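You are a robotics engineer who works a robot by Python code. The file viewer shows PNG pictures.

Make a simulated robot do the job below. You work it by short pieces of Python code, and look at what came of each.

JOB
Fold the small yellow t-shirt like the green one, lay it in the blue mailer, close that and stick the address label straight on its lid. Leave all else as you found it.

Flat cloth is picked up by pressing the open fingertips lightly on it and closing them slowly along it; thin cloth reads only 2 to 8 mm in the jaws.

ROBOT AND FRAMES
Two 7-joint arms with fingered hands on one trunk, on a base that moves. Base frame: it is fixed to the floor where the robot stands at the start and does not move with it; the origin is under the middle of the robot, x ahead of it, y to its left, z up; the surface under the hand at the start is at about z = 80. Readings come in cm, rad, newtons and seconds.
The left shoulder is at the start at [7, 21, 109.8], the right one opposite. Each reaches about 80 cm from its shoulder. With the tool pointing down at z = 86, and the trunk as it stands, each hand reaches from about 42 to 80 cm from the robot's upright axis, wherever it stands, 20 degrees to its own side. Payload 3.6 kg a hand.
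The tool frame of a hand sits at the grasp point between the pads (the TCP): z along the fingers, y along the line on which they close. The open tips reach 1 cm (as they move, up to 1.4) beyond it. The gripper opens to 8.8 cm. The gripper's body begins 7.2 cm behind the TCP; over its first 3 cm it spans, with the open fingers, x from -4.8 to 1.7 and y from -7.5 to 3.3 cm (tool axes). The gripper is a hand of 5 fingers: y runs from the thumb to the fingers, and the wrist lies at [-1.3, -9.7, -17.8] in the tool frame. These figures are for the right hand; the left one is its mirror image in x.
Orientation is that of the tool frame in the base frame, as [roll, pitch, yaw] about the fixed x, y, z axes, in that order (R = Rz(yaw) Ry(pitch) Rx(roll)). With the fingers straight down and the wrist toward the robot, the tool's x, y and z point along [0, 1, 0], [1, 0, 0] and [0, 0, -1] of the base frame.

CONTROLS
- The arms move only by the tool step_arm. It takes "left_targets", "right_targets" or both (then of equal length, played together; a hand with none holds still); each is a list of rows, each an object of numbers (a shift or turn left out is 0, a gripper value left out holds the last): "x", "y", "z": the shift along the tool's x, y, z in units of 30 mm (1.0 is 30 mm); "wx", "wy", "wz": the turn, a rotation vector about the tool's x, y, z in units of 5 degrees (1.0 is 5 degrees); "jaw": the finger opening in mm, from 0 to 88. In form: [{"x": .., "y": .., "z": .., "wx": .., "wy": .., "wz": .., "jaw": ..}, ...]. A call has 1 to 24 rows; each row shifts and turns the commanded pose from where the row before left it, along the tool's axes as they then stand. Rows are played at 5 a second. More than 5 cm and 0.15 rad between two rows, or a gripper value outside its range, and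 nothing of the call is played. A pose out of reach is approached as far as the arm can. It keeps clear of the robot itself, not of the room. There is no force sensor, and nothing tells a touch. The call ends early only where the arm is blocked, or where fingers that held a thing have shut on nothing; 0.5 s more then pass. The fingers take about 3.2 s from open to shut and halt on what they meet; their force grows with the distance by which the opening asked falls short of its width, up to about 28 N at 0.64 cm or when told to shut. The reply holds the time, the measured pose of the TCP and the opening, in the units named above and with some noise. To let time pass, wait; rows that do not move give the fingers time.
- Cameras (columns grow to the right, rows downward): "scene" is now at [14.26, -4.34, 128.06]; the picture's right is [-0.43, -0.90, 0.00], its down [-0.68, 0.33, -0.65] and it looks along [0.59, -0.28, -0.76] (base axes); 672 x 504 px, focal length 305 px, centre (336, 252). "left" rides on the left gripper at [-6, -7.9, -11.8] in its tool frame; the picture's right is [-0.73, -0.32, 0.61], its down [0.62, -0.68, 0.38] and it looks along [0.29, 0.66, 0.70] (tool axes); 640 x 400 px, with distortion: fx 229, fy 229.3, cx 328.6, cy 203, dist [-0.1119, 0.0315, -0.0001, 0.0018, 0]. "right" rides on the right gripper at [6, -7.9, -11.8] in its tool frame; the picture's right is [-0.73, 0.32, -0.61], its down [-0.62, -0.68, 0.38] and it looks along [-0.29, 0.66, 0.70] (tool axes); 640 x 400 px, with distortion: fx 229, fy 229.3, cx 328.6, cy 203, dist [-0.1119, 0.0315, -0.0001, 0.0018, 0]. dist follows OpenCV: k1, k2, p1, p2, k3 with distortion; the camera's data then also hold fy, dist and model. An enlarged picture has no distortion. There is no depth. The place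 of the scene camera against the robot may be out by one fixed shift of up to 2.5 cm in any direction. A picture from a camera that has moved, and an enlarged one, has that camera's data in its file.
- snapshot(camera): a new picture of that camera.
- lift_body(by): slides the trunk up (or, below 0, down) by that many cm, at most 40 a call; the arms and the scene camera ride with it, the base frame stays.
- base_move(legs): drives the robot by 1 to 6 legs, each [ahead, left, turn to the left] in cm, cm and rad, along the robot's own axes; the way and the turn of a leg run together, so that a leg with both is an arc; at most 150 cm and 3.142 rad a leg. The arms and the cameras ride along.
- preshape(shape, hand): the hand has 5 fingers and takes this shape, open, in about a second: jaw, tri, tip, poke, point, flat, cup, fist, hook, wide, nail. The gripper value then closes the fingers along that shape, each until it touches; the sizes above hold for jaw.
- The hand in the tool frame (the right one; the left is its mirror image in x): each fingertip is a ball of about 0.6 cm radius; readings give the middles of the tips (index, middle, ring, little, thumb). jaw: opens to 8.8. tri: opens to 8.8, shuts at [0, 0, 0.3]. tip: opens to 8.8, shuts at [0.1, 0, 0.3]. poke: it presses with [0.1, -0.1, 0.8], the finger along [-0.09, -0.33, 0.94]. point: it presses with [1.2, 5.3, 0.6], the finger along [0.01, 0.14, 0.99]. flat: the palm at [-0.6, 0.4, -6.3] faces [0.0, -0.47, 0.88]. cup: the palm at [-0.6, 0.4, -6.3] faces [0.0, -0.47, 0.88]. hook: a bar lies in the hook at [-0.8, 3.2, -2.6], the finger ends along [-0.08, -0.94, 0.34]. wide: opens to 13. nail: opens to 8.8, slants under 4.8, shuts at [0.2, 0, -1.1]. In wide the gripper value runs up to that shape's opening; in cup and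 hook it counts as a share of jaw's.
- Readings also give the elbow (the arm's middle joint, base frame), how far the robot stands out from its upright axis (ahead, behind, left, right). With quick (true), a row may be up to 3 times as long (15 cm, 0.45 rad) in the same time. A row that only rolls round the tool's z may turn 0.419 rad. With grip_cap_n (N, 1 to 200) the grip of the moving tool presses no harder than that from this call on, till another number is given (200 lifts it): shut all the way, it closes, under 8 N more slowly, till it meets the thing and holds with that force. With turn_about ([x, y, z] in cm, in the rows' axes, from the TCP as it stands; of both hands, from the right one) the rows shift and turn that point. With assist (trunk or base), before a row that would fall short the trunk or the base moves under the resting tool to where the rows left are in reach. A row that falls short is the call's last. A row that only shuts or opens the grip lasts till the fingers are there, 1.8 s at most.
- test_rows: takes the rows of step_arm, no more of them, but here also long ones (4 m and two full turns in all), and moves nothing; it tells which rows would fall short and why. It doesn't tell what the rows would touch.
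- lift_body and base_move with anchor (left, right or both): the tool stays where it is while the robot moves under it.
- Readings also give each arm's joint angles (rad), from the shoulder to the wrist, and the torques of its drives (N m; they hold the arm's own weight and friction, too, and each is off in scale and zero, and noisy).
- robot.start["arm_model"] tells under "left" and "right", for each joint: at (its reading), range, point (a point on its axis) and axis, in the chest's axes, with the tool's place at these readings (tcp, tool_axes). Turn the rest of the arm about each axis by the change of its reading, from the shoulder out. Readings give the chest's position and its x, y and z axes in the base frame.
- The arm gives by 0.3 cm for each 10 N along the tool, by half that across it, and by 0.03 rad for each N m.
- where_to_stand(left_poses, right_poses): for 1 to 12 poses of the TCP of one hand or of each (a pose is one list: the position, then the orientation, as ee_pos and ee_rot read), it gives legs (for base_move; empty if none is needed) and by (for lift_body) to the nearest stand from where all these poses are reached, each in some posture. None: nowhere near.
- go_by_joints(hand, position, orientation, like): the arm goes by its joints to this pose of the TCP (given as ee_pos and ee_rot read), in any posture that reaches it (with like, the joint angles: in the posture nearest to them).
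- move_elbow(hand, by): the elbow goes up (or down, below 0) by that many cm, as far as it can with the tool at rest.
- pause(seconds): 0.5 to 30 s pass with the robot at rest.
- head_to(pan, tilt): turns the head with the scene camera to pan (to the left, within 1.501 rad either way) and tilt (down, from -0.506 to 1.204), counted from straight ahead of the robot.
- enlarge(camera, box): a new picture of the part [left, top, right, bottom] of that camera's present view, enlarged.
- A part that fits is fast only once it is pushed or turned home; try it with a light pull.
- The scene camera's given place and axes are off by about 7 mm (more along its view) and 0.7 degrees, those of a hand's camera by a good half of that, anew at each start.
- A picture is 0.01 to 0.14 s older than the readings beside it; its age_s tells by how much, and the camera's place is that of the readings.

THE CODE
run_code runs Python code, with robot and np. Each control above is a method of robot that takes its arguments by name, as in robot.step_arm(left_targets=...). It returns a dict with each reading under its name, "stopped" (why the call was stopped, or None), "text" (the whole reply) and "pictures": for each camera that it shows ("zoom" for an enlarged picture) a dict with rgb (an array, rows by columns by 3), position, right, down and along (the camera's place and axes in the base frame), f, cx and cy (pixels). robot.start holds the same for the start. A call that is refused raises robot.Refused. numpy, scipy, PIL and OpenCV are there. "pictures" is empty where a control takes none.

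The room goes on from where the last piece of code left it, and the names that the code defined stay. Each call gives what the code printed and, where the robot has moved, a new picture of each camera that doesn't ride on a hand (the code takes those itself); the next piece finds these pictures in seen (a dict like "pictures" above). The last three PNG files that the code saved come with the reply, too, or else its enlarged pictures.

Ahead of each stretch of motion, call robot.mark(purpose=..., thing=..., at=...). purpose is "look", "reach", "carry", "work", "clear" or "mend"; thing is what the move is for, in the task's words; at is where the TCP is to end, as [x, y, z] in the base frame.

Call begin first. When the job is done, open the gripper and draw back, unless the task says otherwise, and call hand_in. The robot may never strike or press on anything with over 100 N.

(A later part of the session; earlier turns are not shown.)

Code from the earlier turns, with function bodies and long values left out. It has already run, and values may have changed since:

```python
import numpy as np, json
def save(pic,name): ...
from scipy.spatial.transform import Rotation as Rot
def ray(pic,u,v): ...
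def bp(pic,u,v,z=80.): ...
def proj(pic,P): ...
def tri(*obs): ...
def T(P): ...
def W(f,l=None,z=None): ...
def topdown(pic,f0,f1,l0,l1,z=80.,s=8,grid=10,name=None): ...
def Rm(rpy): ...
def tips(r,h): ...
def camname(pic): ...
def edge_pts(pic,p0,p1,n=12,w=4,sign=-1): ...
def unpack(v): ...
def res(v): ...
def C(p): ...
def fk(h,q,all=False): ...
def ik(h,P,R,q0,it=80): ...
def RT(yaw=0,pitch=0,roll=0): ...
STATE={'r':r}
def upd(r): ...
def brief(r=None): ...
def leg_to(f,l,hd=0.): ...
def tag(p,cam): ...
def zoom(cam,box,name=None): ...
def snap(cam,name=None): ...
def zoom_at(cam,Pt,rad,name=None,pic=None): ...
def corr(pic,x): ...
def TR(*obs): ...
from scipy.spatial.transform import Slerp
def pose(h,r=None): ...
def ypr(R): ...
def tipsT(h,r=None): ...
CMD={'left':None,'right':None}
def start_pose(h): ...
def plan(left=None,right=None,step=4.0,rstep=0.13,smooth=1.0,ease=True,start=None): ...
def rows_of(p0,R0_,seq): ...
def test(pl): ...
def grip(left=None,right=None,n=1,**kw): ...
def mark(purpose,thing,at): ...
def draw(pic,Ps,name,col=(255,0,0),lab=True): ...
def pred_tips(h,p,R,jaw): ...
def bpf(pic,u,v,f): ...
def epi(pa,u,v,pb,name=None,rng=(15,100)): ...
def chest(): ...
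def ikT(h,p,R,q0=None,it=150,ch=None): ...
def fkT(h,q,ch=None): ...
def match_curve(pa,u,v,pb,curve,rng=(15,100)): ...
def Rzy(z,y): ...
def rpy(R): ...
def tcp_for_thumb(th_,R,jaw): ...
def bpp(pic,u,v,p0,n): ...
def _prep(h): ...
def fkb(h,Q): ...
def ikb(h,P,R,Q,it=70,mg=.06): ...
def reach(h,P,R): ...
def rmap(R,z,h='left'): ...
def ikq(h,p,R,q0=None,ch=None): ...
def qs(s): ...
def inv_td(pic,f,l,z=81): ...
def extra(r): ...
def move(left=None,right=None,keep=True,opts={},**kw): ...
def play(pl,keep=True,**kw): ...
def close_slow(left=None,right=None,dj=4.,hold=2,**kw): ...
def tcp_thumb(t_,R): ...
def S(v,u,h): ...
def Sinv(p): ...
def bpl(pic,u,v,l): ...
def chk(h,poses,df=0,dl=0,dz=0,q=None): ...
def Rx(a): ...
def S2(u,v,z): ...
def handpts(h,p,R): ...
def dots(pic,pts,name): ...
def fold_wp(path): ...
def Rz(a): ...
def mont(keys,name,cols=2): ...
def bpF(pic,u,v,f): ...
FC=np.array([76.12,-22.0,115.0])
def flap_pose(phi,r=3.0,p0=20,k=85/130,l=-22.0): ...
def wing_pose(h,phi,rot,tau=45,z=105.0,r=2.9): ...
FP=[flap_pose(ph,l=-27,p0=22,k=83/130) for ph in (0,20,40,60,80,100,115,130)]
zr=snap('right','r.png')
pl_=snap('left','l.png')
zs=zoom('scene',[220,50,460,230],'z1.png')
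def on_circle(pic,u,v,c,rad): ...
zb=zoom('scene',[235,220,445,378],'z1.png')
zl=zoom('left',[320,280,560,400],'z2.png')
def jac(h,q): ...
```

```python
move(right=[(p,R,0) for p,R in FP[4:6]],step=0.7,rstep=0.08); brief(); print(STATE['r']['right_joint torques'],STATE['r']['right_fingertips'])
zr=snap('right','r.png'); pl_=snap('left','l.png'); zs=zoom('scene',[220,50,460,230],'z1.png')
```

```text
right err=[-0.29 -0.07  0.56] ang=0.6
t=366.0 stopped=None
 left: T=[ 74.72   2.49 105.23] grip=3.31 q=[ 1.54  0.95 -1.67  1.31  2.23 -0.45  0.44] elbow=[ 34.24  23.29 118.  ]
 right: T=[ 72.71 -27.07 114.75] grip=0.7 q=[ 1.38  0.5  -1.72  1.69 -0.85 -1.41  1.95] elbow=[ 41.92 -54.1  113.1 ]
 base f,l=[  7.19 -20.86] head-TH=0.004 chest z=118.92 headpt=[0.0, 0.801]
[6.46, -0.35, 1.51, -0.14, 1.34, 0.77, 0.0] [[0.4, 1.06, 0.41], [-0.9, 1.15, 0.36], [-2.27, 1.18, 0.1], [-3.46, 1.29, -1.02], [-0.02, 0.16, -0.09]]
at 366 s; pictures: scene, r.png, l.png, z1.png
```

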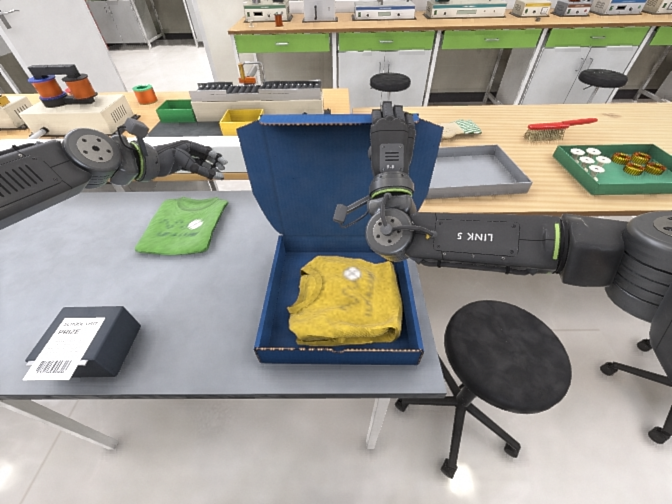

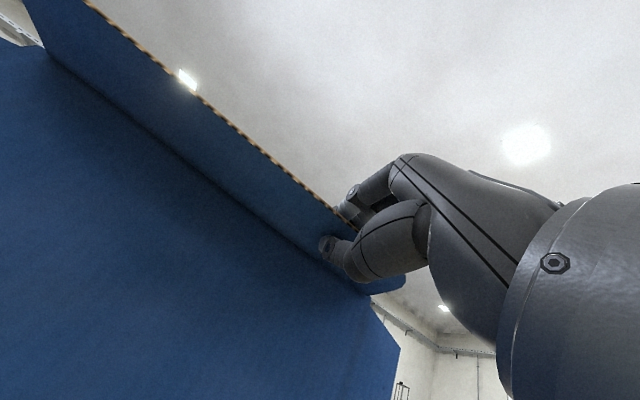

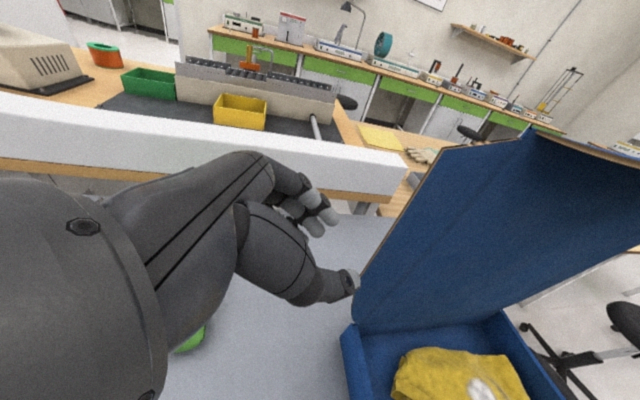

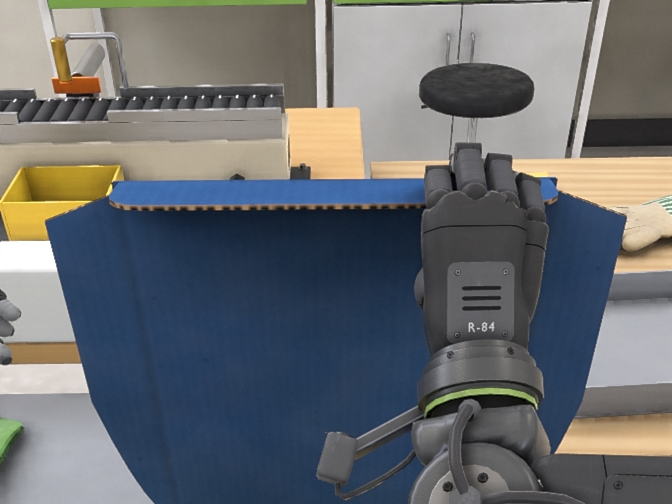

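```python
print('L wing corner',TR((zs,46,222),(pl_,442,148)))
print('lid TL',TR((zs,113,183),(pl_,530,128)))
print('edge',[match_curve(zs,u,v,zr,[(86,0),(200,100),(290,180),(345,225)],rng=(30,90)) for u,v in [(250,208),(350,207)]])
print(tipsT('right'))
def fp2(phi,pitch,r=3.0):
    a=np.radians(90+phi); R=RT(0,pitch,0); p=FC+r*np.array([np.cos(a),0,np.sin(a)]); p[1]=-27
    return p-R@np.array([0,0.3,0.15]),R,0
W2=[fp2(118,97),fp2(135,105,3.1),fp2(148,111,3.3)]
pl=plan(right=W2,step=0.7,rstep=0.08); t=test(pl); print(t['text'][:300]); print([w[0] for w in W2])
```

```text
L wing corner (array([ 76.19,  -2.15, 112.42]), [0.06, 0.06])
lid TL (array([ 76.03,  -7.01, 114.86]), [0.02, 0.02])
edge [(array([ 70.66, -15.99, 115.47]), array([197.08,  97.44]), np.float64(0.2)), (array([ 70.78, -21.71, 115.4 ]), array([283.08, 173.85]), np.float64(1.2))]
[[ 73.18 -26.66 115.78]
 [ 73.14 -27.96 115.87]
 [ 72.89 -29.34 115.92]
 [ 71.78 -30.53 116.1 ]
 [ 72.63 -27.09 114.92]]
every row is in reach
right fingertips at the last pose, as now bent (base frame): [[56.2, -55.9, 112.5], [55.5, -57.0, 112.4], [54.7, -58.2, 112.5], [53.2, -58.8, 112.2], [55.9, -56.2, 111.4]]
every row is in reach
right fingertips at the last pose, as now bent (base frame): [[56.2, -55.9, 112.5], [55.5, -57.0, 112.4], [54.7, -58.2, 112.5], [53.2, -58.8, 112.2], [55.9, -56.2, 111.4]]
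[array([ 73.36, -27.  , 113.28]), array([ 73.86, -27.  , 112.48]), array([ 74.34, -27.  , 111.87])]
at 366 s; pictures: scene
```

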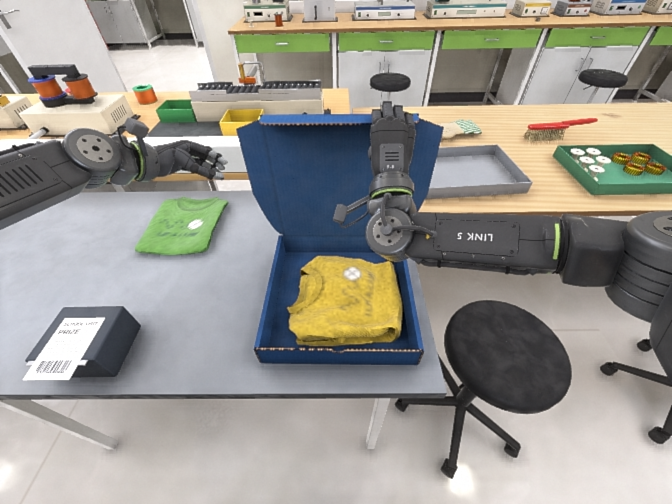

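```python
play(pl); brief(); print(STATE['r']['right_joint torques'],STATE['r']['right_fingertips'])
zs=zoom('scene',[220,50,460,230],'z1.png'); zr=snap('right'); pl_=snap('left','l.png')
print('lid TL approx',bpl(zs,113,183,-7.0))
```

```text
right err=[-0.13 -0.1   0.63] ang=0.5
t=367.9 stopped=None
 left: T=[ 74.7    2.51 105.24] grip=3.31 q=[ 1.54  0.95 -1.67  1.31  2.23 -0.45  0.44] elbow=[ 34.24  23.29 117.9 ]
 right: T=[ 74.2 -27.1 112.5] grip=0.74 q=[ 1.05  0.29 -1.41  1.14 -1.61 -1.41  2.29] elbow=[ 40.67 -48.17 104.2 ]
 base f,l=[  7.19 -20.87] head-TH=0.004 chest z=118.8 headpt=[0.0, 0.801]
[5.93, -0.55, 1.01, -0.45, 0.88, 1.33, 0.0] [[0.47, 1.17, 0.42], [-0.92, 1.23, 0.36], [-2.27, 1.18, 0.1], [-3.46, 0.99, -1.02], [0.0, -0.03, -0.1]]
lid TL approx [ 76.01  -7.   114.73]
at 368 s; pictures: scene, z1.png, l.png
```

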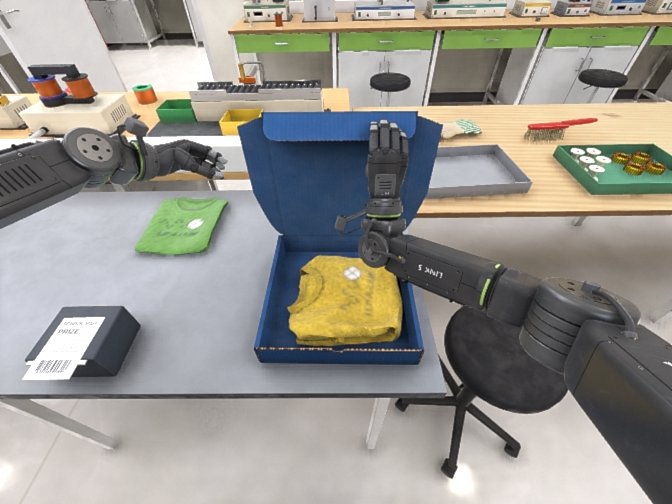

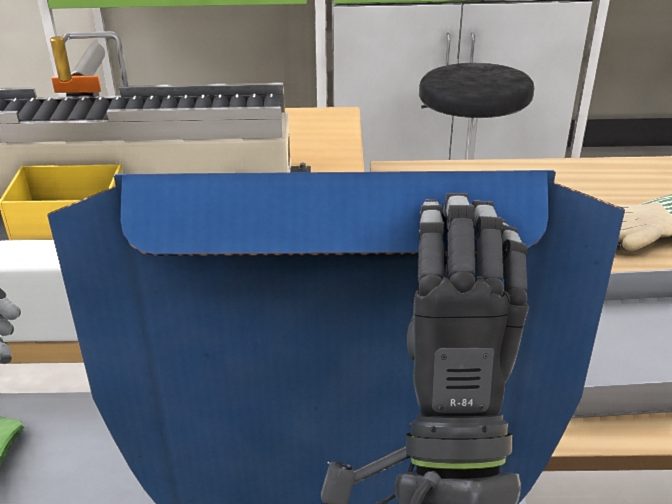

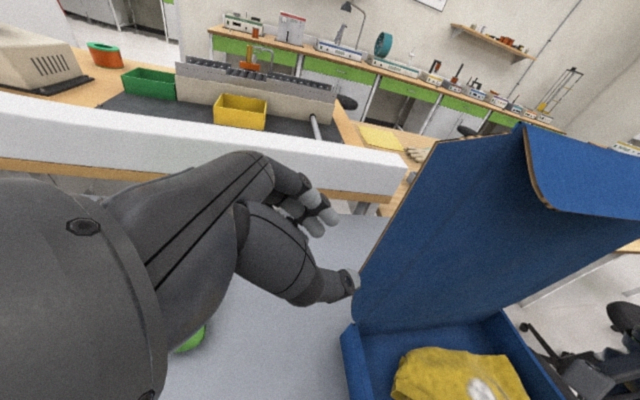

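```python
def flap_state(tag=''):
    zs=zoom('scene',[220,50,460,230],'z1.png'); pl_=snap('left','l.png'); return zs,pl_
print('lid TL',TR((zs,116,175),(pl_,521,123)),'flap edge',TR((zs,143,253),(pl_,552,208)))
move(right=[fp2(135,105,3.1),fp2(116,98)],step=0.7,rstep=0.08); print(STATE['r']['right_joint torques'],STATE['r']['right_fingertips'])
zs,pl_=flap_state()
```

```text
lid TL (array([ 76.78,  -7.09, 114.9 ]), [0.01, 0.01]) flap edge (array([ 72.76,  -8.87, 111.76]), [0.02, 0.02])
 right err=[-0.15 -0.11  0.3 ] ang=0.3
[10.53, -0.57, 3.0, 1.15, 0.23, 0.27, 0.07] [[0.47, 0.96, 0.35], [-0.93, 1.16, 0.26], [-2.31, 1.1, 0.03], [-3.6, 1.02, -1.12], [0.0, 0.04, 0.0]]
at 369 s; pictures: scene, z1.png, l.png
```

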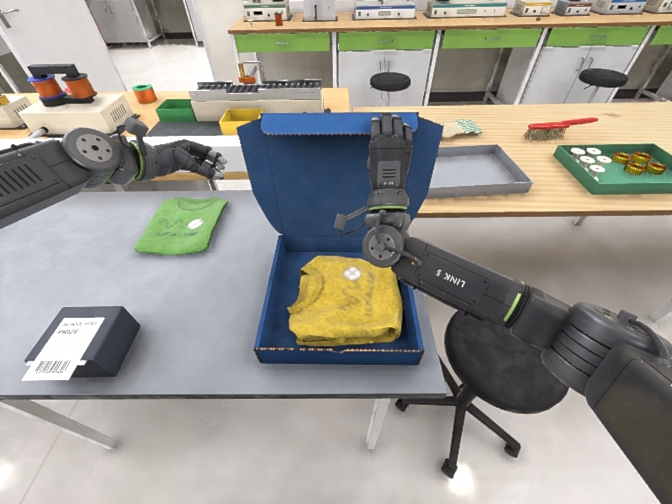

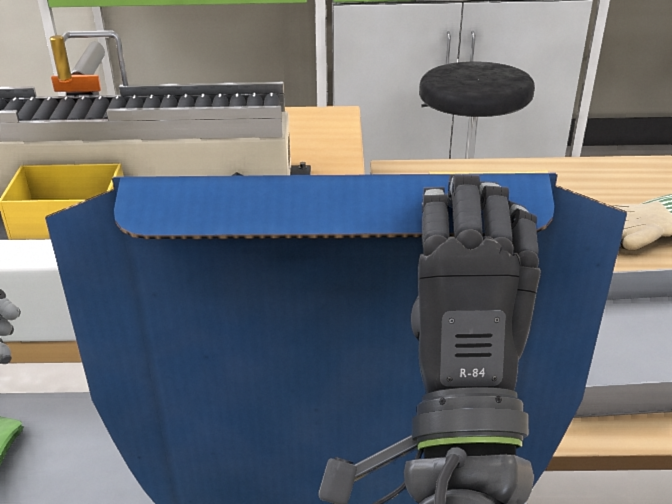

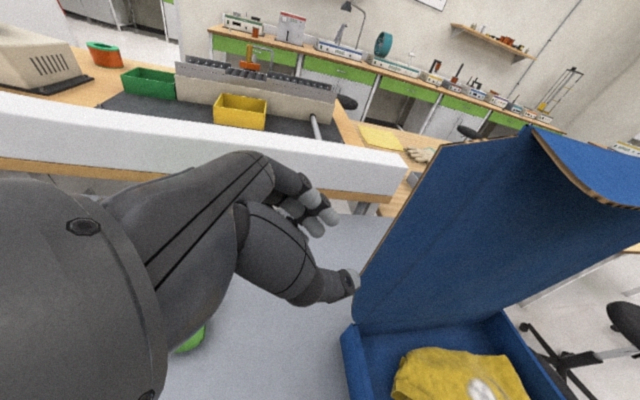

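```python
a=TR((zs,113,179),(pl_,527,126)); b=TR((zs,137,237),(pl_,603,199)); print(a,b)
d=b[0]-a[0]; print(np.degrees(np.arctan2(-d[0],d[2])), np.linalg.norm(d[[0,2]]))
print(tipsT('right')); brief()
```

```text
(array([ 76.35,  -6.98, 114.85]), [0.01, 0.01]) (array([ 71.68,  -8.97, 113.39]), [0.09, 0.09])
107.38272788863611 4.893482787227584
[[ 73.38 -26.64 114.67]
 [ 73.26 -28.04 114.86]
 [ 73.04 -29.42 114.77]
 [ 71.91 -30.71 114.52]
 [ 73.17 -27.11 113.71]]
t=369.3 stopped=None
 left: T=[ 74.78   2.51 105.2 ] grip=3.31 q=[ 1.54  0.95 -1.67  1.31  2.23 -0.45  0.44] elbow=[ 34.24  23.29 118.  ]
 right: T=[ 73.17 -27.11 113.67] grip=0.61 q=[ 0.93  0.39 -1.19  1.49 -1.47 -1.14  1.99] elbow=[ 38.36 -51.24 102.1 ]
 base f,l=[  7.19 -20.86] head-TH=0.004 chest z=118.84 headpt=[0.0, 0.801]
at 369 s; pictures: none, as the robot has not moved
```

```python
W3=[fp2(135,105,3.1),fp2(148,111,3.3),fp2(159,115,3.6)]
pl=plan(right=W3,step=0.8,rstep=0.09); t=test(pl); print(t['text'][:300]); print([w[0] for w in W3])
if 'every row is in reach' in t['text']:
    play(pl); brief(); print(STATE['r']['right_joint torques'],STATE['r']['right_fingertips']); zs,pl_=flap_state()
```

```text
every row is in reach
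right fingertips at the last pose, as now bent (base frame): [[56.4, -55.8, 112.0], [55.8, -57.1, 112.1], [55.0, -58.2, 112.0], [53.5, -59.0, 111.5], [56.4, -56.3, 111.0]]
every row is in reach
right fingertips at the last pose, as now bent (base frame): [[56.4, -55.8, 112.0], [55.8, -57.1, 112.1], [55.0, -58.2, 112.0], [53.5, -59.0, 111.5], [56.4, -56.3, 111.0]]
[array([ 73.86, -27.  , 112.48]), array([ 74.34, -27.  , 111.87]), array([ 74.82, -27.  , 111.3 ])]
 right err=[-0.16 -0.12  0.74] ang=1.0
t=370.7 stopped=None
 left: T=[ 74.7    2.53 105.2 ] grip=3.31 q=[ 1.54  0.95 -1.67  1.31  2.23 -0.45  0.44] elbow=[ 34.29  23.2  117.9 ]
 right: T=[ 74.66 -27.12 112.04] grip=0.56 q=[ 0.92  0.18 -1.11  0.98 -1.97 -1.33  2.44] elbow=[ 39.27 -45.18 101.2 ]
 base f,l=[  7.19 -20.87] head-TH=0.004 chest z=118.76 headpt=[0.0, 0.801]
[5.08, -0.54, 0.06, -1.01, 0.7, 1.56, 0.05] [[0.52, 1.21, 0.27], [-0.91, 1.34, 0.43], [-2.32, 1.23, 0.1], [-3.51, 0.96, -1.0], [0.12, -0.01, 0.02]]
at 371 s; pictures: scene, z1.png, l.png
```

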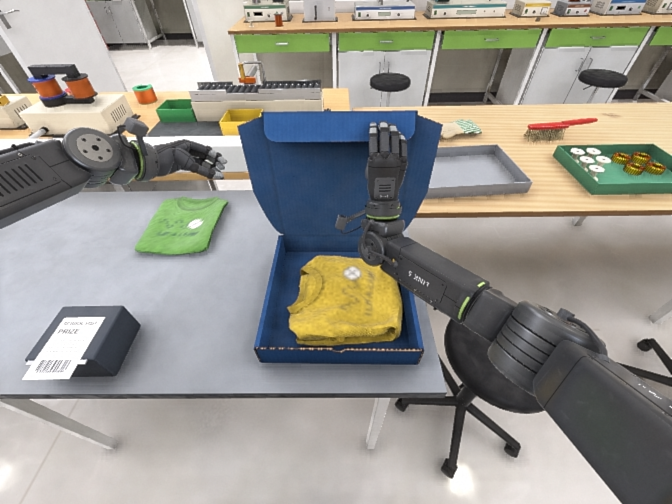

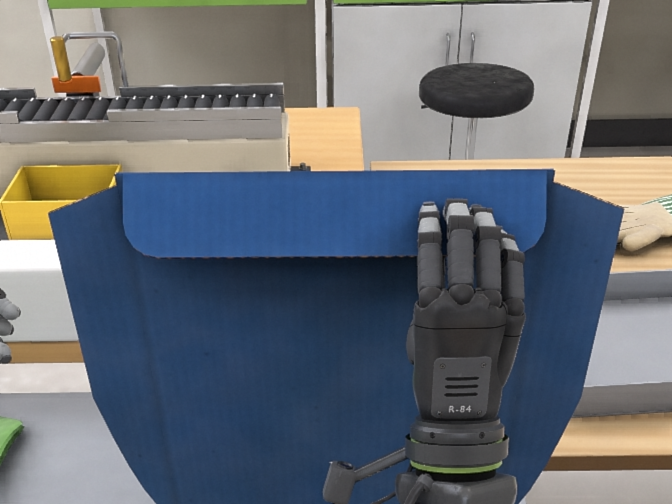

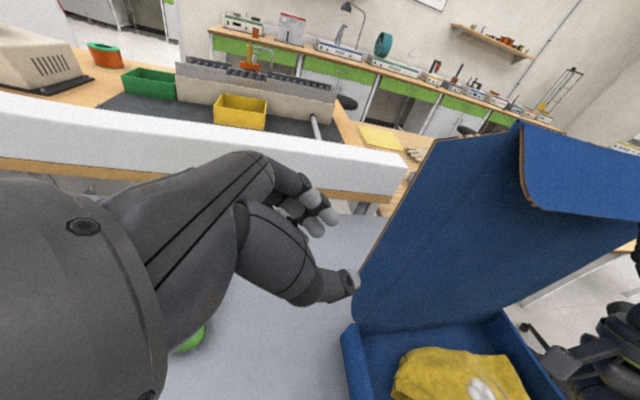

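```python
a=TR((zs,117,173),(pl_,518,120)); b=TR((zs,147,256),(pl_,535,208)); d=b[0]-a[0]; print(a,b,np.degrees(np.arctan2(-d[0],d[2])))
move(right=[fp2(135,105,3.2),fp2(107,96,3.1)],step=0.9,rstep=0.1); print(STATE['r']['right_joint torques'])
p,R=CMD['right']
pwR,RwR=wing_pose('right',0,10,35,104,9.5)
mid=Rot.from_matrix(np.array([R,RwR]))
sl=Slerp([0,1],mid)
pl=plan(right=[(p+[-0.2,0,0.5],R,26),(p+[-5.5,-0.5,0.3],R,32),((66,-38,111),sl(0.4).as_matrix(),34),((69,-44.5,107),sl(0.8).as_matrix(),34),(pwR+[-1,0,1],RwR,34)],step=[0.12,2.5,4,4,3])
t=test(pl); print(t['text'][:400])
c0,Rc0=chest()
chk('right',[wing_pose('right',ph,ro,35,104) for ph,ro in [(0,10),(30,35),(60,52),(105,58)]])
chk('left',[wing_pose('left',ph,ro,35,104) for ph,ro in [(0,10),(30,35),(60,52),(105,58)]])
```

```text
(array([ 77.1 ,  -7.08, 114.88]), [0.02, 0.02]) (array([ 73.47,  -8.9 , 111.11]), [0.03, 0.03]) 136.0694971961023
 right err=[-0.09 -0.13  0.21] ang=0.4
[10.96, -0.31, 3.2, 2.89, 0.03, 0.12, 0.06]
every row is in reach
right fingertips at the last pose, as now bent (base frame): [[50.3, -71.6, 105.0], [49.9, -72.4, 103.8], [49.3, -73.1, 102.9], [48.3, -74.4, 102.5], [49.1, -71.6, 104.9]]
every row is in reach
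right fingertips at the last pose, as now bent (base frame): [[50.3, -71.6, 105.0], [49.9, -72.4, 103.8], [49.3, -73.1, 102.9], [48.3, -74.4, 102.5], [49.1, -71.6, 104.9]]
right [ 75.8 -37.2 104.1] e 0.0 q [ 1.19  0.79 -1.13  1.34  1.54 -0.6   0.87] el [ 36.62 -61.76 111.27]
right [ 74.4 -36.7 104.1] e 0.0 q [ 1.13  0.82 -1.13  1.7   0.56 -0.83  2.  ] el [ 35.48 -62.52 110.09]
right [ 73.3 -35.6 104.1] e 0.0 q [ 1.09  0.7  -1.11  1.8   0.27 -1.23  2.31] el [ 37.12 -59.72 108.27]
right [ 73.1 -33.3 104.1] e 0.0 q [ 1.32  0.65 -1.42  1.79  0.3  -1.35  2.58] el [ 39.71 -58.2  112.68]
left [ 75.8  -4.1 104.1] e 0.0 q [ 1.62  0.81 -1.83  1.33  2.11 -0.3   0.67] el [ 37.22  20.53 119.02]
left [ 74.4  -4.6 104.1] e 0.0 q [ 1.48  0.87 -1.62  1.7   0.56 -0.69  2.3 ] el [ 36.    21.72 116.65]
left [ 73.3  -5.8 104.1] e 0.0 q [ 1.43  0.77 -1.56  1.8   0.38 -1.14  2.58] el [ 37.91  19.42 115.35]
left [ 73.1  -8.  104.1] e 0.0 q [ 1.42  0.67 -1.55  1.79  0.35 -1.32  2.66] el [ 39.76  16.81 114.98]
at 372 s; pictures: scene
```

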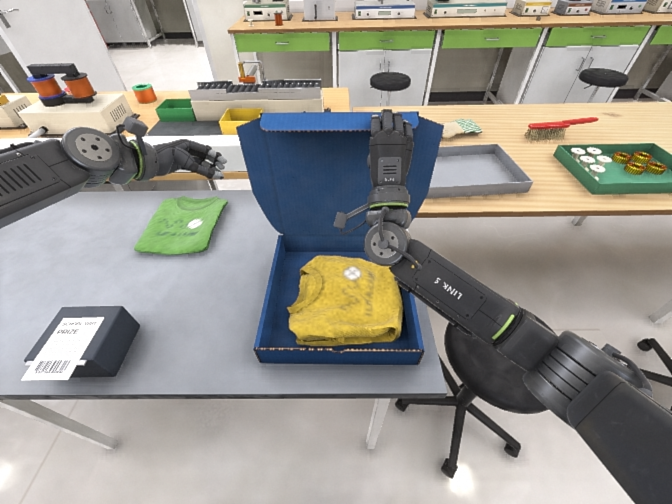

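```python
mark('clear','blue mailer',tuple(pwR))
move(right=[(p+[-0.2,0,0.5],R,30)],step=0.14); print(STATE['r']['right_joint torques'],tipsT('right'))
zs,pl_=flap_state()
```

```text
right err=[-0.01 -0.08 -0.03] ang=0.3
[13.24, -0.04, 3.95, 3.42, -0.19, -0.08, -0.05] [[ 72.93 -26.57 116.44]
 [ 72.88 -27.97 116.4 ]
 [ 72.59 -29.37 116.52]
 [ 71.35 -30.54 116.66]
 [ 73.25 -27.12 112.14]]
at 374 s; pictures: scene, z1.png, l.png
```

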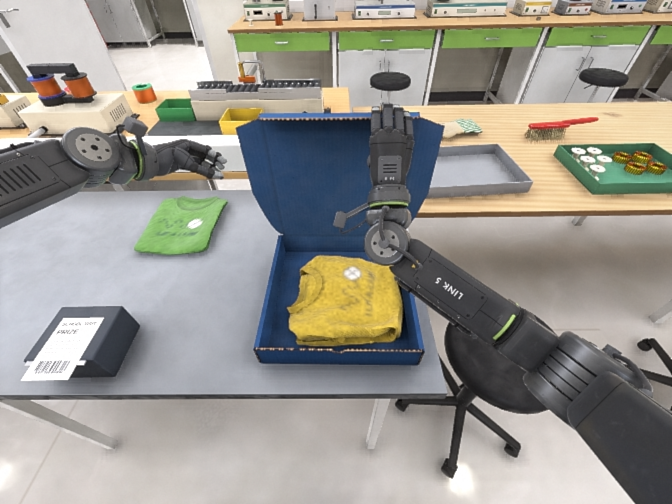

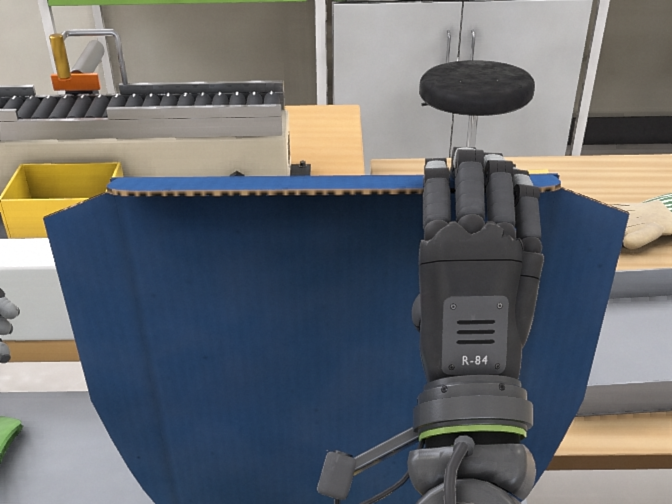

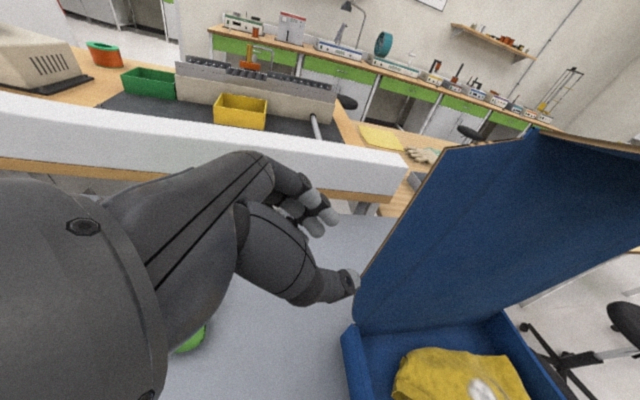

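```python
p1,R1=CMD['right']
move(right=[(p1+[-0.5,0,1.0],R1,54)],step=0.3); print(STATE['r']['right_joint torques'],tipsT('right'))
zs,pl_=flap_state(); zr=snap('right','r.png')
```

```text
right err=[-0.03 -0.1   0.  ] ang=0.3
[13.24, -0.91, 3.86, 3.59, -0.47, -0.21, -0.01] [[ 72.3  -26.65 118.58]
 [ 72.29 -27.96 118.66]
 [ 71.94 -29.46 118.58]
 [ 70.94 -30.67 118.62]
 [ 72.93 -27.16 111.89]]
at 375 s; pictures: scene, z1.png, l.png, r.png
```

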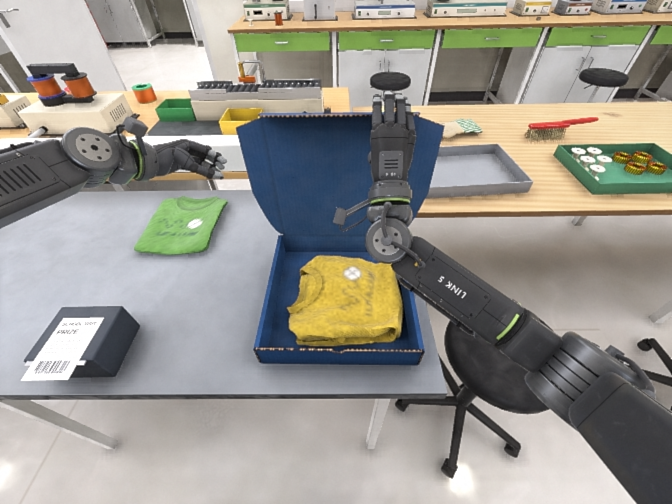

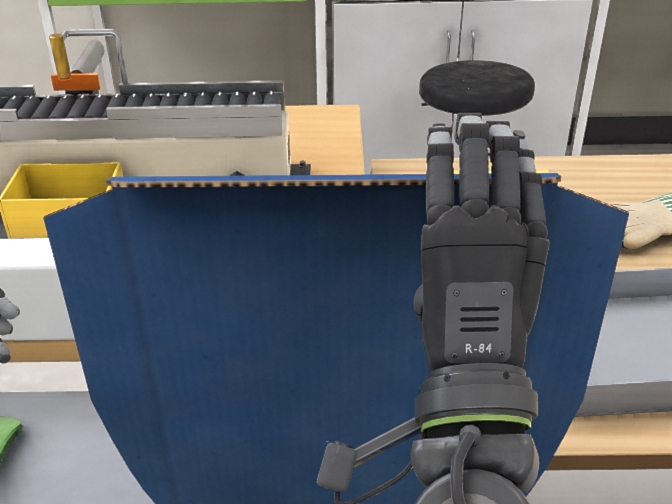

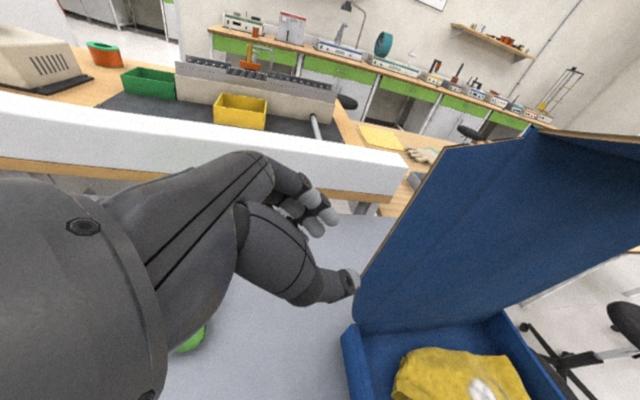

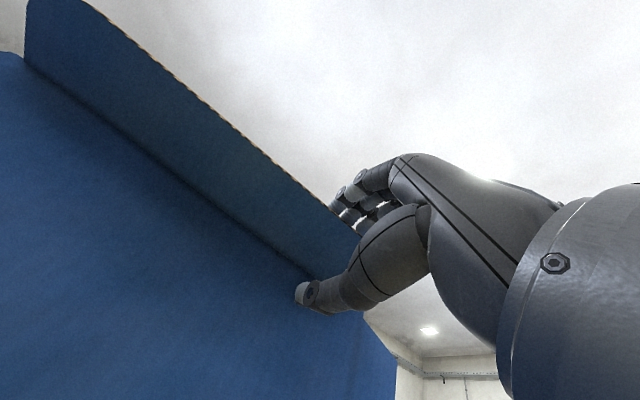

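```python
print([match_curve(zs,u,v,zr,[(92,0),(200,96),(290,175),(330,208)],rng=(30,90)) for u,v in [(250,185),(350,184)]])
p1,R1=CMD['right']
sl=Slerp([0,1],Rot.from_matrix(np.array([R1,RwR])))
pl=plan(right=[(p1+[-5,-0.8,-0.2],R1,50),((65.5,-38,112),sl(0.4).as_matrix(),40),((69,-44.5,107),sl(0.8).as_matrix(),34),(pwR+[-1,0,1],RwR,34)],step=[2.5,4,4,3])
t=test(pl); print(t['text'][:100])
if 'every row is in reach' in t['text']:
    play(pl); brief(); ks=zoom('scene',[220,90,460,270],'z1.png'); pl_=snap('left','l.png'); pr_=snap('right','r.png')
```

```text
[(array([ 70.79, -16.07, 116.52]), array([206.92, 102.08]), np.float64(1.1)), (array([ 70.81, -21.67, 116.49]), array([283.08, 168.92]), np.float64(0.8))]
every row is in reach
right fingertips at the last pose, as now bent (base frame): [[52.1, -73.0, 105.3], [51.7, -73.6, 104.2], [51.1, -74.5, 103.2], [50.4, -75.9, 102.7], [46.5, -69.4, 104.9]]
every row is in reach
right fingertips at the last pose, as now bent (base frame): [[52.1, -73.0, 10
 right err=[-0.02 -0.18  0.06] ang=0.1
t=379.7 stopped=None
 left: T=[ 74.84   2.45 105.13] grip=3.31 q=[ 1.54  0.95 -1.67  1.31  2.23 -0.45  0.44] elbow=[ 34.2   23.38 117.9 ]
 right: T=[ 74.79 -44.03 105.15] grip=3.55 q=[ 1.15  0.9  -1.03  1.33  1.72 -0.67  0.67] elbow=[ 33.93 -64.6  111.6 ]
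 base f,l=[  7.19 -20.87] head-TH=0.004 chest z=118.79 headpt=[0.0, 0.801]
at 380 s; pictures: scene, z1.png, l.png, r.png
```

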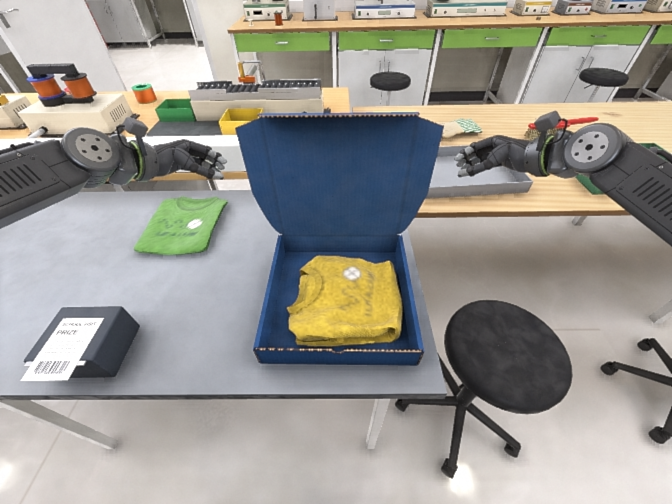

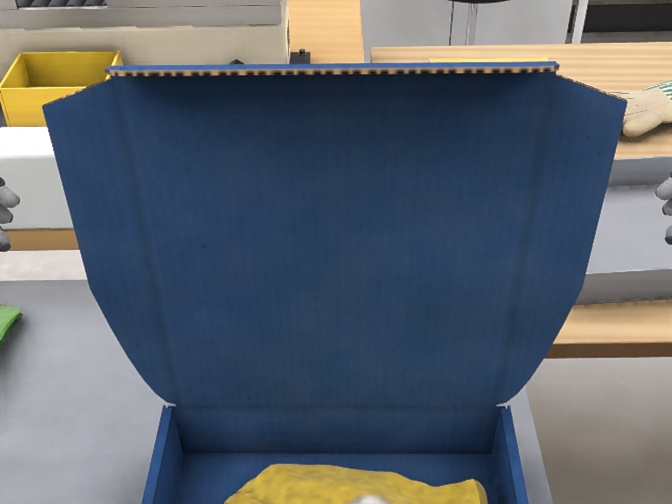

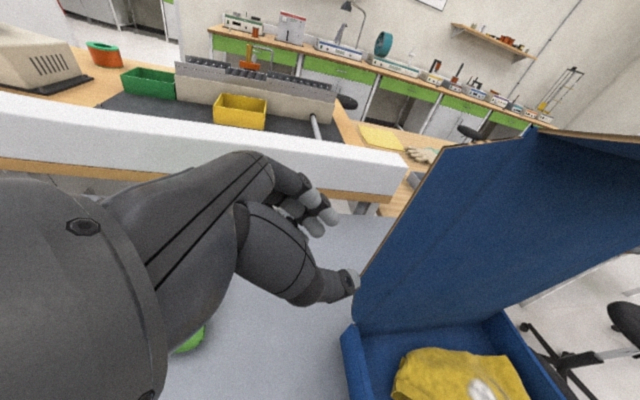

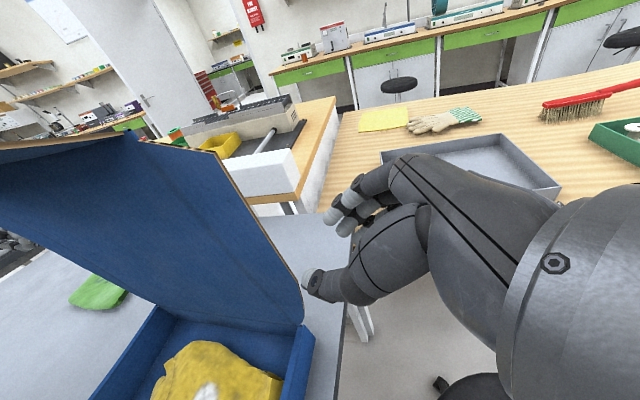

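```python
print('Lw',TR((ks,43,104),(pl_,445,149)),'Rw',TR((ks,627,100),(pr_,214,154)))
print('Lk',match_curve(ks,90,290,pl_,[(400,222),(375,258),(358,288)],rng=(40,90)),'Rk',match_curve(ks,583,288,pr_,[(255,218),(280,255),(300,285)],rng=(40,90)))
print('Lh',TR((ks,168,404),(pl_,356,325)),'Rh',TR((ks,504,404),(pr_,302,324)))
print('creases',bpF(ks,143,210,76.1),bpF(ks,530,210,75.8))
```

```text
Lw (array([ 76.14,  -2.21, 112.52]), [0.08, 0.08]) Rw (array([ 75.51, -39.22, 112.55]), [0.03, 0.03])
Lk (array([75.78, -2.22, 98.49]), array([361.05, 282.62]), np.float64(0.4)) Rk (array([ 75.58, -39.33,  98.33]), array([299.49, 284.23]), np.float64(0.1))
Lh (array([76.04, -6.23, 86.36]), [0.05, 0.05]) Rh (array([ 76.05, -35.15,  86.05]), [0.02, 0.02])
creases [ 76.1   -7.33 104.99] [ 75.8  -34.41 104.79]
at 380 s; pictures: none, as the robot has not moved
```

```python
HB=np.array([76.0,-20.75,85.9]); bl=np.array([0.014,1,0]); bf=np.array([1,-0.014,0]); bz=np.array([0,0,1.]); HW=13.52
def wp(h,phi,rot,ext=0,r=3.1,z=106.5,tau=35,yo=0.15):
    s=1 if h=='left' else -1; a=np.radians(phi)
    R=Rz(s*rot-0.8)@RT(0,0,-s*(90-tau))
    c=HB+s*HW*bl+np.array([0,0,z-85.9]); p=c+r*(-np.sin(a)*bf+s*np.cos(a)*bl)-s*ext*bl
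    return p-R@np.array([0,yo,0.15]),R
PH=[(25,30,0.45,.3),(50,45,0.7,.5),(72,53,0.8,.6)]
G={h:wp(h,0,15) for h in('left','right')}
appr={h:[(G[h][0]-3.5*G[h][1][:,2],G[h][1],32),(G[h][0],G[h][1],30)] for h in G}
fold={h:[(*wp(h,ph,ro,e,yo=yo),0) for ph,ro,e,yo in PH] for h in G}
pl=plan(left=appr['left']+fold['left'],right=appr['right']+fold['right'],step=3); t=test(pl); print(t['text'][:400])
if 'every row is in reach' in t['text']:
    mark('reach','blue mailer',tuple(G['right'][0]))
    move(left=appr['left'],right=appr['right'],step=[2.5,1.8])
    close_slow(left=0,right=0,dj=5,grip_cap_n=200); brief(); print(tipsT('left'),tipsT('right'))
    ks=zoom('scene',[200,90,480,300],'z1.png')
```

```text
left hand would fall short: row 5, 6, 7, 8, 9 (row 5: joint 3 at its end (1 is at the shoulder); short by 0.8 cm and 0.122 rad; another posture of the arm reaches the last pose; with assist the robot looks for a place from which the rows are in reach)
left fingertips at the last pose, as now bent (base frame): [[65.0, -37.1, 106.8], [64.6, -36.4, 105.7], [64.2, -35.5, 104.6], [63.6, -33.9, 104.2], [60.8, -38.9, 106.4]]
right fingertips at the last pose, as now bent (base frame): [[52.1, -63.6, 106.8], [51.3, -63.8, 105.7], [50.3, -64.1, 104.7], [48.8, -64.6, 104.2], [50.8, -59.1, 106.4]]
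left hand would fall short: row 5, 6, 7, 8, 9 (row 5: joint 3 at its end (1 is at the shoulder); short by 0.8 cm and 0.122 rad; another posture of the arm reaches the last pose; with assist the robot looks for a place from which the rows are in reach)
left fingertips at the last pose, as now bent (base frame): [[65.0, -37.1, 106.8], [64.6, -36.4, 105.7], [64.2, -35.5, 104.6], [63.6, -33.9, 104.2],
at 380 s; pictures: scene
```

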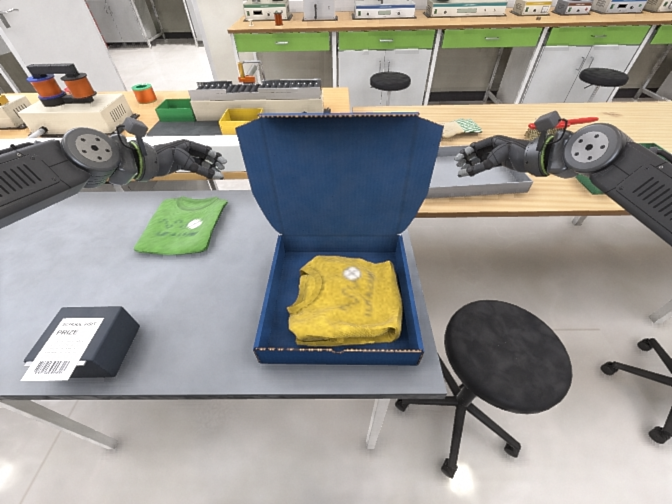

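```python
mark('reach','blue mailer',tuple(G['left'][0]))
r=upd(robot.move_elbow(hand='left',by=-7)); brief()
pl=plan(left=appr['left']+fold['left'],right=appr['right']+fold['right'],step=3); t=test(pl); print(t['text'][:400])
```

```text
t=380.9 stopped=None
 left: T=[ 74.85   2.39 105.16] grip=3.31 q=[ 1.16  0.9  -1.04  1.32  1.75 -0.67  0.64] elbow=[ 33.96  22.49 111.8 ]
 right: T=[ 74.82 -43.96 105.15] grip=3.55 q=[ 1.15  0.9  -1.03  1.33  1.72 -0.67  0.67] elbow=[ 34.02 -64.56 111.6 ]
 base f,l=[  7.19 -20.86] head-TH=0.004 chest z=118.76 headpt=[0.0, 0.801]
every row is in reach
left fingertips at the last pose, as now bent (base frame): [[65.0, -37.0, 106.8], [64.7, -36.3, 105.6], [64.2, -35.4, 104.6], [63.6, -33.9, 104.2], [60.8, -38.9, 106.3]]
right fingertips at the last pose, as now bent (base frame): [[52.0, -63.7, 106.8], [51.2, -63.8, 105.7], [50.2, -64.1, 104.7], [48.7, -64.6, 104.2], [50.8, -59.1, 106.4]]
every row is in reach
left fingertips at the last pose, as now bent (base frame): [[65.0, -37.0, 106.8], [64.7, -36.3, 105.6], [64.2, -35.4, 104.6], [63.6, -33.9, 104.2], [60.8, -38.9, 106.3]]
right fingertips at the last pose, as now bent (base frame): [[52.0, -63.7, 106.8], [51.2, -63.8, 105.7], [50.2, -64.1, 104.7], [48.7, -64.6, 104.2], [50.8, -59.1, 106.4]]
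at 381 s; pictures: scene
```

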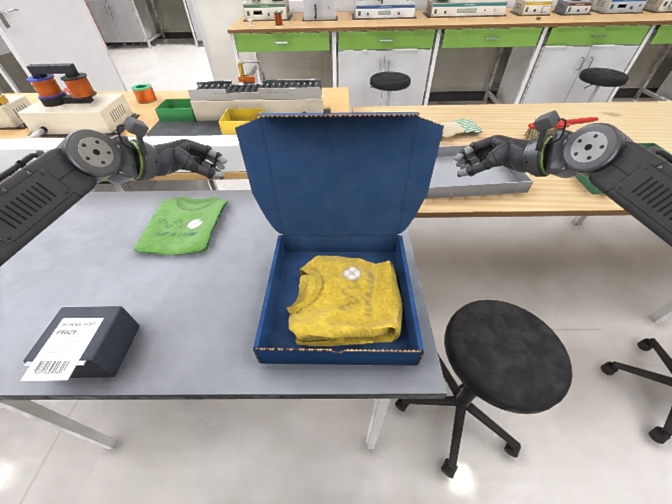

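```python
def wpush(h,alpha,phi,rot,jaw,ext=0.55,s_=20.9,d=3.3,tau=35,comp=0.0):
    s=1 if h=='left' else -1; al=np.radians(alpha); a_=np.radians(phi)
    a=-np.cos(al)*bf+np.sin(al)*bz; n=-np.sin(al)*bf-np.cos(al)*bz
    R=Rz(s*rot-0.8)@RT(0,0,-s*(90-tau))
    tip=HB+(s_-comp)*a+s*HW*bl+d*(np.sin(a_)*n+s*np.cos(a_)*bl)+0.8*(-np.cos(a_)*n+s*np.sin(a_)*bl)-s*ext*bl
    return tip-pred_tips(h,np.zeros(3),R,jaw)[0],R,jaw
P2=[(90,85,53,8),(90,94,45,24),(90,95,25,32),(90,95,3,32)]
P3=[(al,95,3,32) for al in (78,66,54,42,30,19)]
allw={h:appr[h]+fold[h]+[wpush(h,*x) for x in P2+P3] for h in G}
print([np.round(w[0],1) for w in allw['left']])
pl=plan(left=allw['left'],right=allw['right'],step=6,rstep=0.3); t=test(pl); print(t['text'][:400])
c0,Rc0=chest(); chk('left',[w[:2] for w in allw['left'][-8:]])
```

```text
[array([ 75.4,  -1.3, 108.6]), array([ 76.1,  -4. , 106.6]), array([ 74.6,  -4.9, 106.6]), array([ 73.4,  -6.2, 106.6]), array([ 72.8,  -7.4, 106.6]), array([ 71.9,  -7.1, 106.6]), array([ 71.2,  -8. , 106.6]), array([ 70.6,  -7.6, 106.6]), array([ 70.6,  -6.7, 106.6]), array([ 66.3,  -6.7, 105.4]), array([ 62.4,  -6.6, 103.4]), array([ 59. ,  -6.6, 100.6]), array([56.2, -6.5, 97.2]), array([54.2, -6.5, 93.2]), array([53.1, -6.5, 89.3])]
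every row is in reach
left fingertips at the last pose, as now bent (base frame): [[47.3, -29.7, 89.5], [47.6, -29.0, 88.3], [48.0, -28.1, 87.3], [48.8, -26.6, 86.9], [43.1, -27.7, 89.0]]
right fingertips at the last pose, as now bent (base frame): [[35.4, -54.2, 89.5], [35.0, -54.9, 88.3], [34.6, -55.9, 87.3], [34.0, -57.3, 86.9], [31.1, -52.2, 89.1]]
every row is in reach
left fingertips at the last pose, as now bent (base frame): [[47.3, -29.7, 89.5], [47.6, -29.0, 88.3], [48.0, -28.1, 87.3], [48.8, -26.6, 86.9], [43.1, -27.7, 89.0]]
right fingertips at the last pose, as now bent (base frame): [[35.4, -54.2, 89.5], [35.0, -54.9, 88.3], [34.6, -55.9, 87.3], [34.0, -57.3, 86.9], [31.1, -52.2, 89.1]]
left [ 70.6  -7.6 106.6] e 0.0 q [ 1.21  0.9  -1.19  1.81  0.77 -0.76  1.85] el [ 34.4   22.35 112.2 ]
left [ 70.6  -6.7 106.6] e 0.0 q [ 1.33  0.91 -1.32  1.54  1.72 -0.56  0.83] el [ 34.86  22.49 114.46]
left [ 66.3  -6.7 105.4] e 0.0 q [ 1.32  1.03 -1.36  1.75  1.6  -0.49  0.99] el [ 31.99  24.85 114.7 ]
left [ 62.4  -6.6 103.4] e 0.0 q [ 1.27  1.13 -1.4   1.91  1.45 -0.42  1.14] el [ 29.34  26.53 114.61]
left [ 59.   -6.6 100.6] e 0.0 q [ 1.2   1.2  -1.43  2.03  1.26 -0.35  1.28] el [ 27.1  27.6 114.1]
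left [56.2 -6.5 97.2] e 0.0 q [ 1.07  1.24 -1.42  2.09  1.02 -0.28  1.44] el [ 25.41  28.14 113.04]
left [54.2 -6.5 93.2] e 0.0 q [ 0.88  1.24 -1.35  2.1   0.78 -0.23  1.58] el [ 24.21  28.15 111.2 ]
left [53.1 -6.5 89.3] e 0.0 q [ 0.69  1.21 -1.26  2.05  0.61 -0.18  1.65] el [ 23.46  27.7  108.92]
at 381 s; pictures: scene
```

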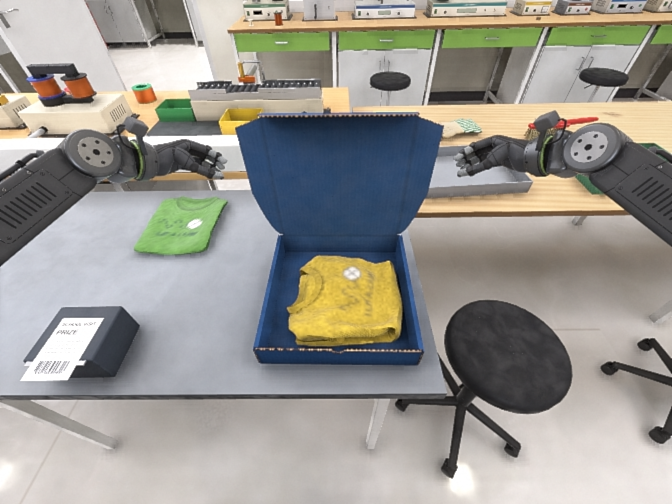

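```python
move(left=appr['left'],right=appr['right'],step=[2.5,1.8])
close_slow(left=0,right=0,dj=5,grip_cap_n=200); print(tipsT('left'),tipsT('right'))
mark('work','blue mailer',tuple(allw['right'][-1][0]))
move(left=fold['left'][:2],right=fold['right'][:2],step=0.6,rstep=0.07); brief(); print(tipsT('left'),tipsT('right'))
ks=zoom('scene',[200,90,480,300],'z1.png'); pl_=snap('left','l.png'); pr_=snap('right','r.png')
```

```text
left err=[ 0.04 -0.01  0.07] ang=0.4
 right err=[ 0.03 -0.05  0.  ] ang=0.3
closed None [('left', 0.65, [[-0.5, 0.77, 0.24], [0.81, 0.83, 0.16], [2.28, 1.03, 0.04], [3.49, 0.77, -1.0], [-0.08, -0.18, -0.03]]), ('right', 0.52, [[0.52, 0.65, 0.31], [-0.88, 0.72, 0.2], [-2.32, 0.98, 0.0], [-3.51, 0.64, -1.0], [-0.07, -0.33, 0.02]])]
[[ 76.97  -4.36 106.91]
 [ 76.83  -3.56 105.88]
 [ 76.79  -2.6  104.74]
 [ 76.16  -1.17 104.34]
 [ 75.94  -4.15 106.72]] [[ 76.39 -37.15 106.88]
 [ 76.21 -38.03 105.8 ]
 [ 76.19 -39.05 104.73]
 [ 75.45 -40.4  104.33]
 [ 75.29 -37.43 106.56]]
 left err=[0.03 1.03 0.17] ang=1.0
 right err=[ 0.05 -1.05  0.17] ang=0.9
t=388.4 stopped=None
 left: T=[ 73.42  -5.14 106.76] grip=0.68 q=[ 1.16  0.79 -1.11  1.82  0.43 -1.1   2.19] elbow=[ 35.99  20.02 110.6 ]
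 right: T=[ 73.03 -36.31 106.76] grip=0.59 q=[ 1.13  0.77 -1.09  1.84  0.39 -1.17  2.21] elbow=[ 36.37 -61.58 109.9 ]
 base f,l=[  7.19 -20.87] head-TH=0.004 chest z=118.79 headpt=[0.0, 0.801]
[[ 74.6   -4.71 106.99]
 [ 74.28  -4.12 105.89]
 [ 73.86  -3.03 104.7 ]
 [ 71.98  -2.59 104.48]
 [ 73.41  -4.52 106.67]] [[ 74.1  -36.54 106.95]
 [ 73.69 -37.56 105.84]
 [ 73.19 -38.4  104.73]
 [ 71.42 -38.73 104.47]
 [ 72.92 -36.83 106.67]]
at 388 s; pictures: scene, z1.png, l.png, r.png
```

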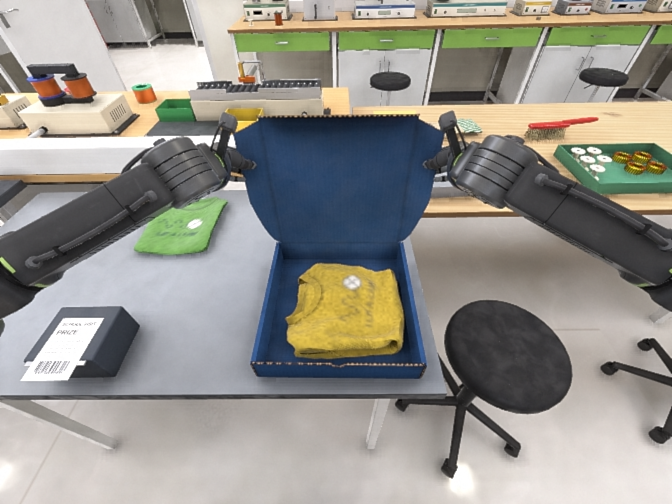

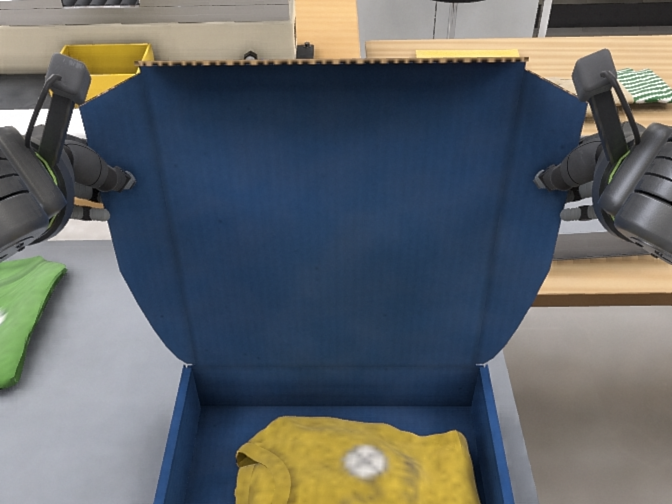

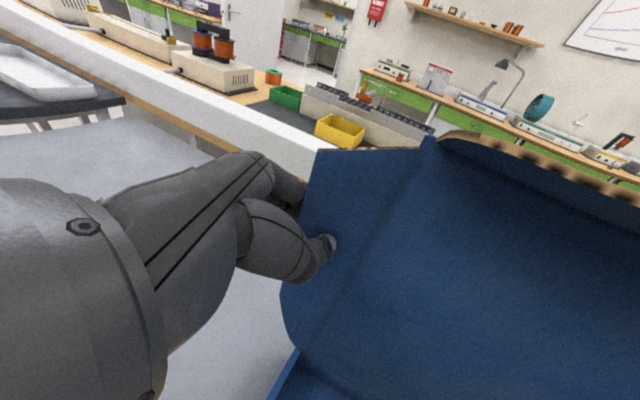

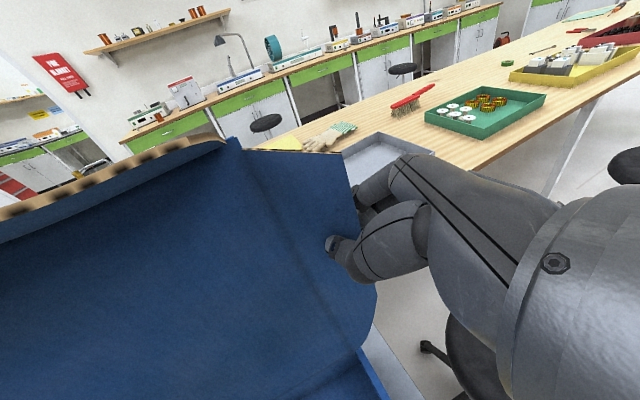

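```python
zb=zoom('scene',[235,228,445,386],'z2.png')
print('Lw',TR((ks,80,106),(pl_,318,150)),'Rw',TR((ks,586,103),(pr_,341,152)))
print('L root',TR((ks,141,70),(pl_,421,145)),'R root',TR((ks,527,67),(pr_,242,149)))
print('Lh',TR((ks,188,365),(pl_,297,349)),'Rh',TR((ks,481,365),(pr_,359,346)))
print(STATE['r']['left_joint torques'],STATE['r']['right_joint torques'],STATE['r']['left_fingertips'])
```

```text
Lw (array([ 73.23,  -2.57, 112.69]), [0.0, 0.0]) Rw (array([ 74.09, -39.14, 112.01]), [0.08, 0.08])
L root (array([ 75.26,  -6.95, 114.32]), [0.02, 0.02]) R root (array([ 74.19, -34.36, 114.53]), [0.05, 0.05])
Lh (array([73.26, -6.15, 86.47]), [0.12, 0.12]) Rh (array([ 73.65, -35.19,  85.72]), [0.24, 0.24])
[8.76, -14.74, 5.16, 12.02, 1.7, 4.93, 0.09] [13.58, -11.16, 3.58, 9.73, 1.45, 4.45, 0.08] [[-0.49, 1.14, 0.31], [0.78, 1.32, 0.42], [2.37, 1.79, 0.23], [3.49, 0.77, -1.0], [0.33, 0.43, -0.31]]
at 388 s; pictures: z2.png
```

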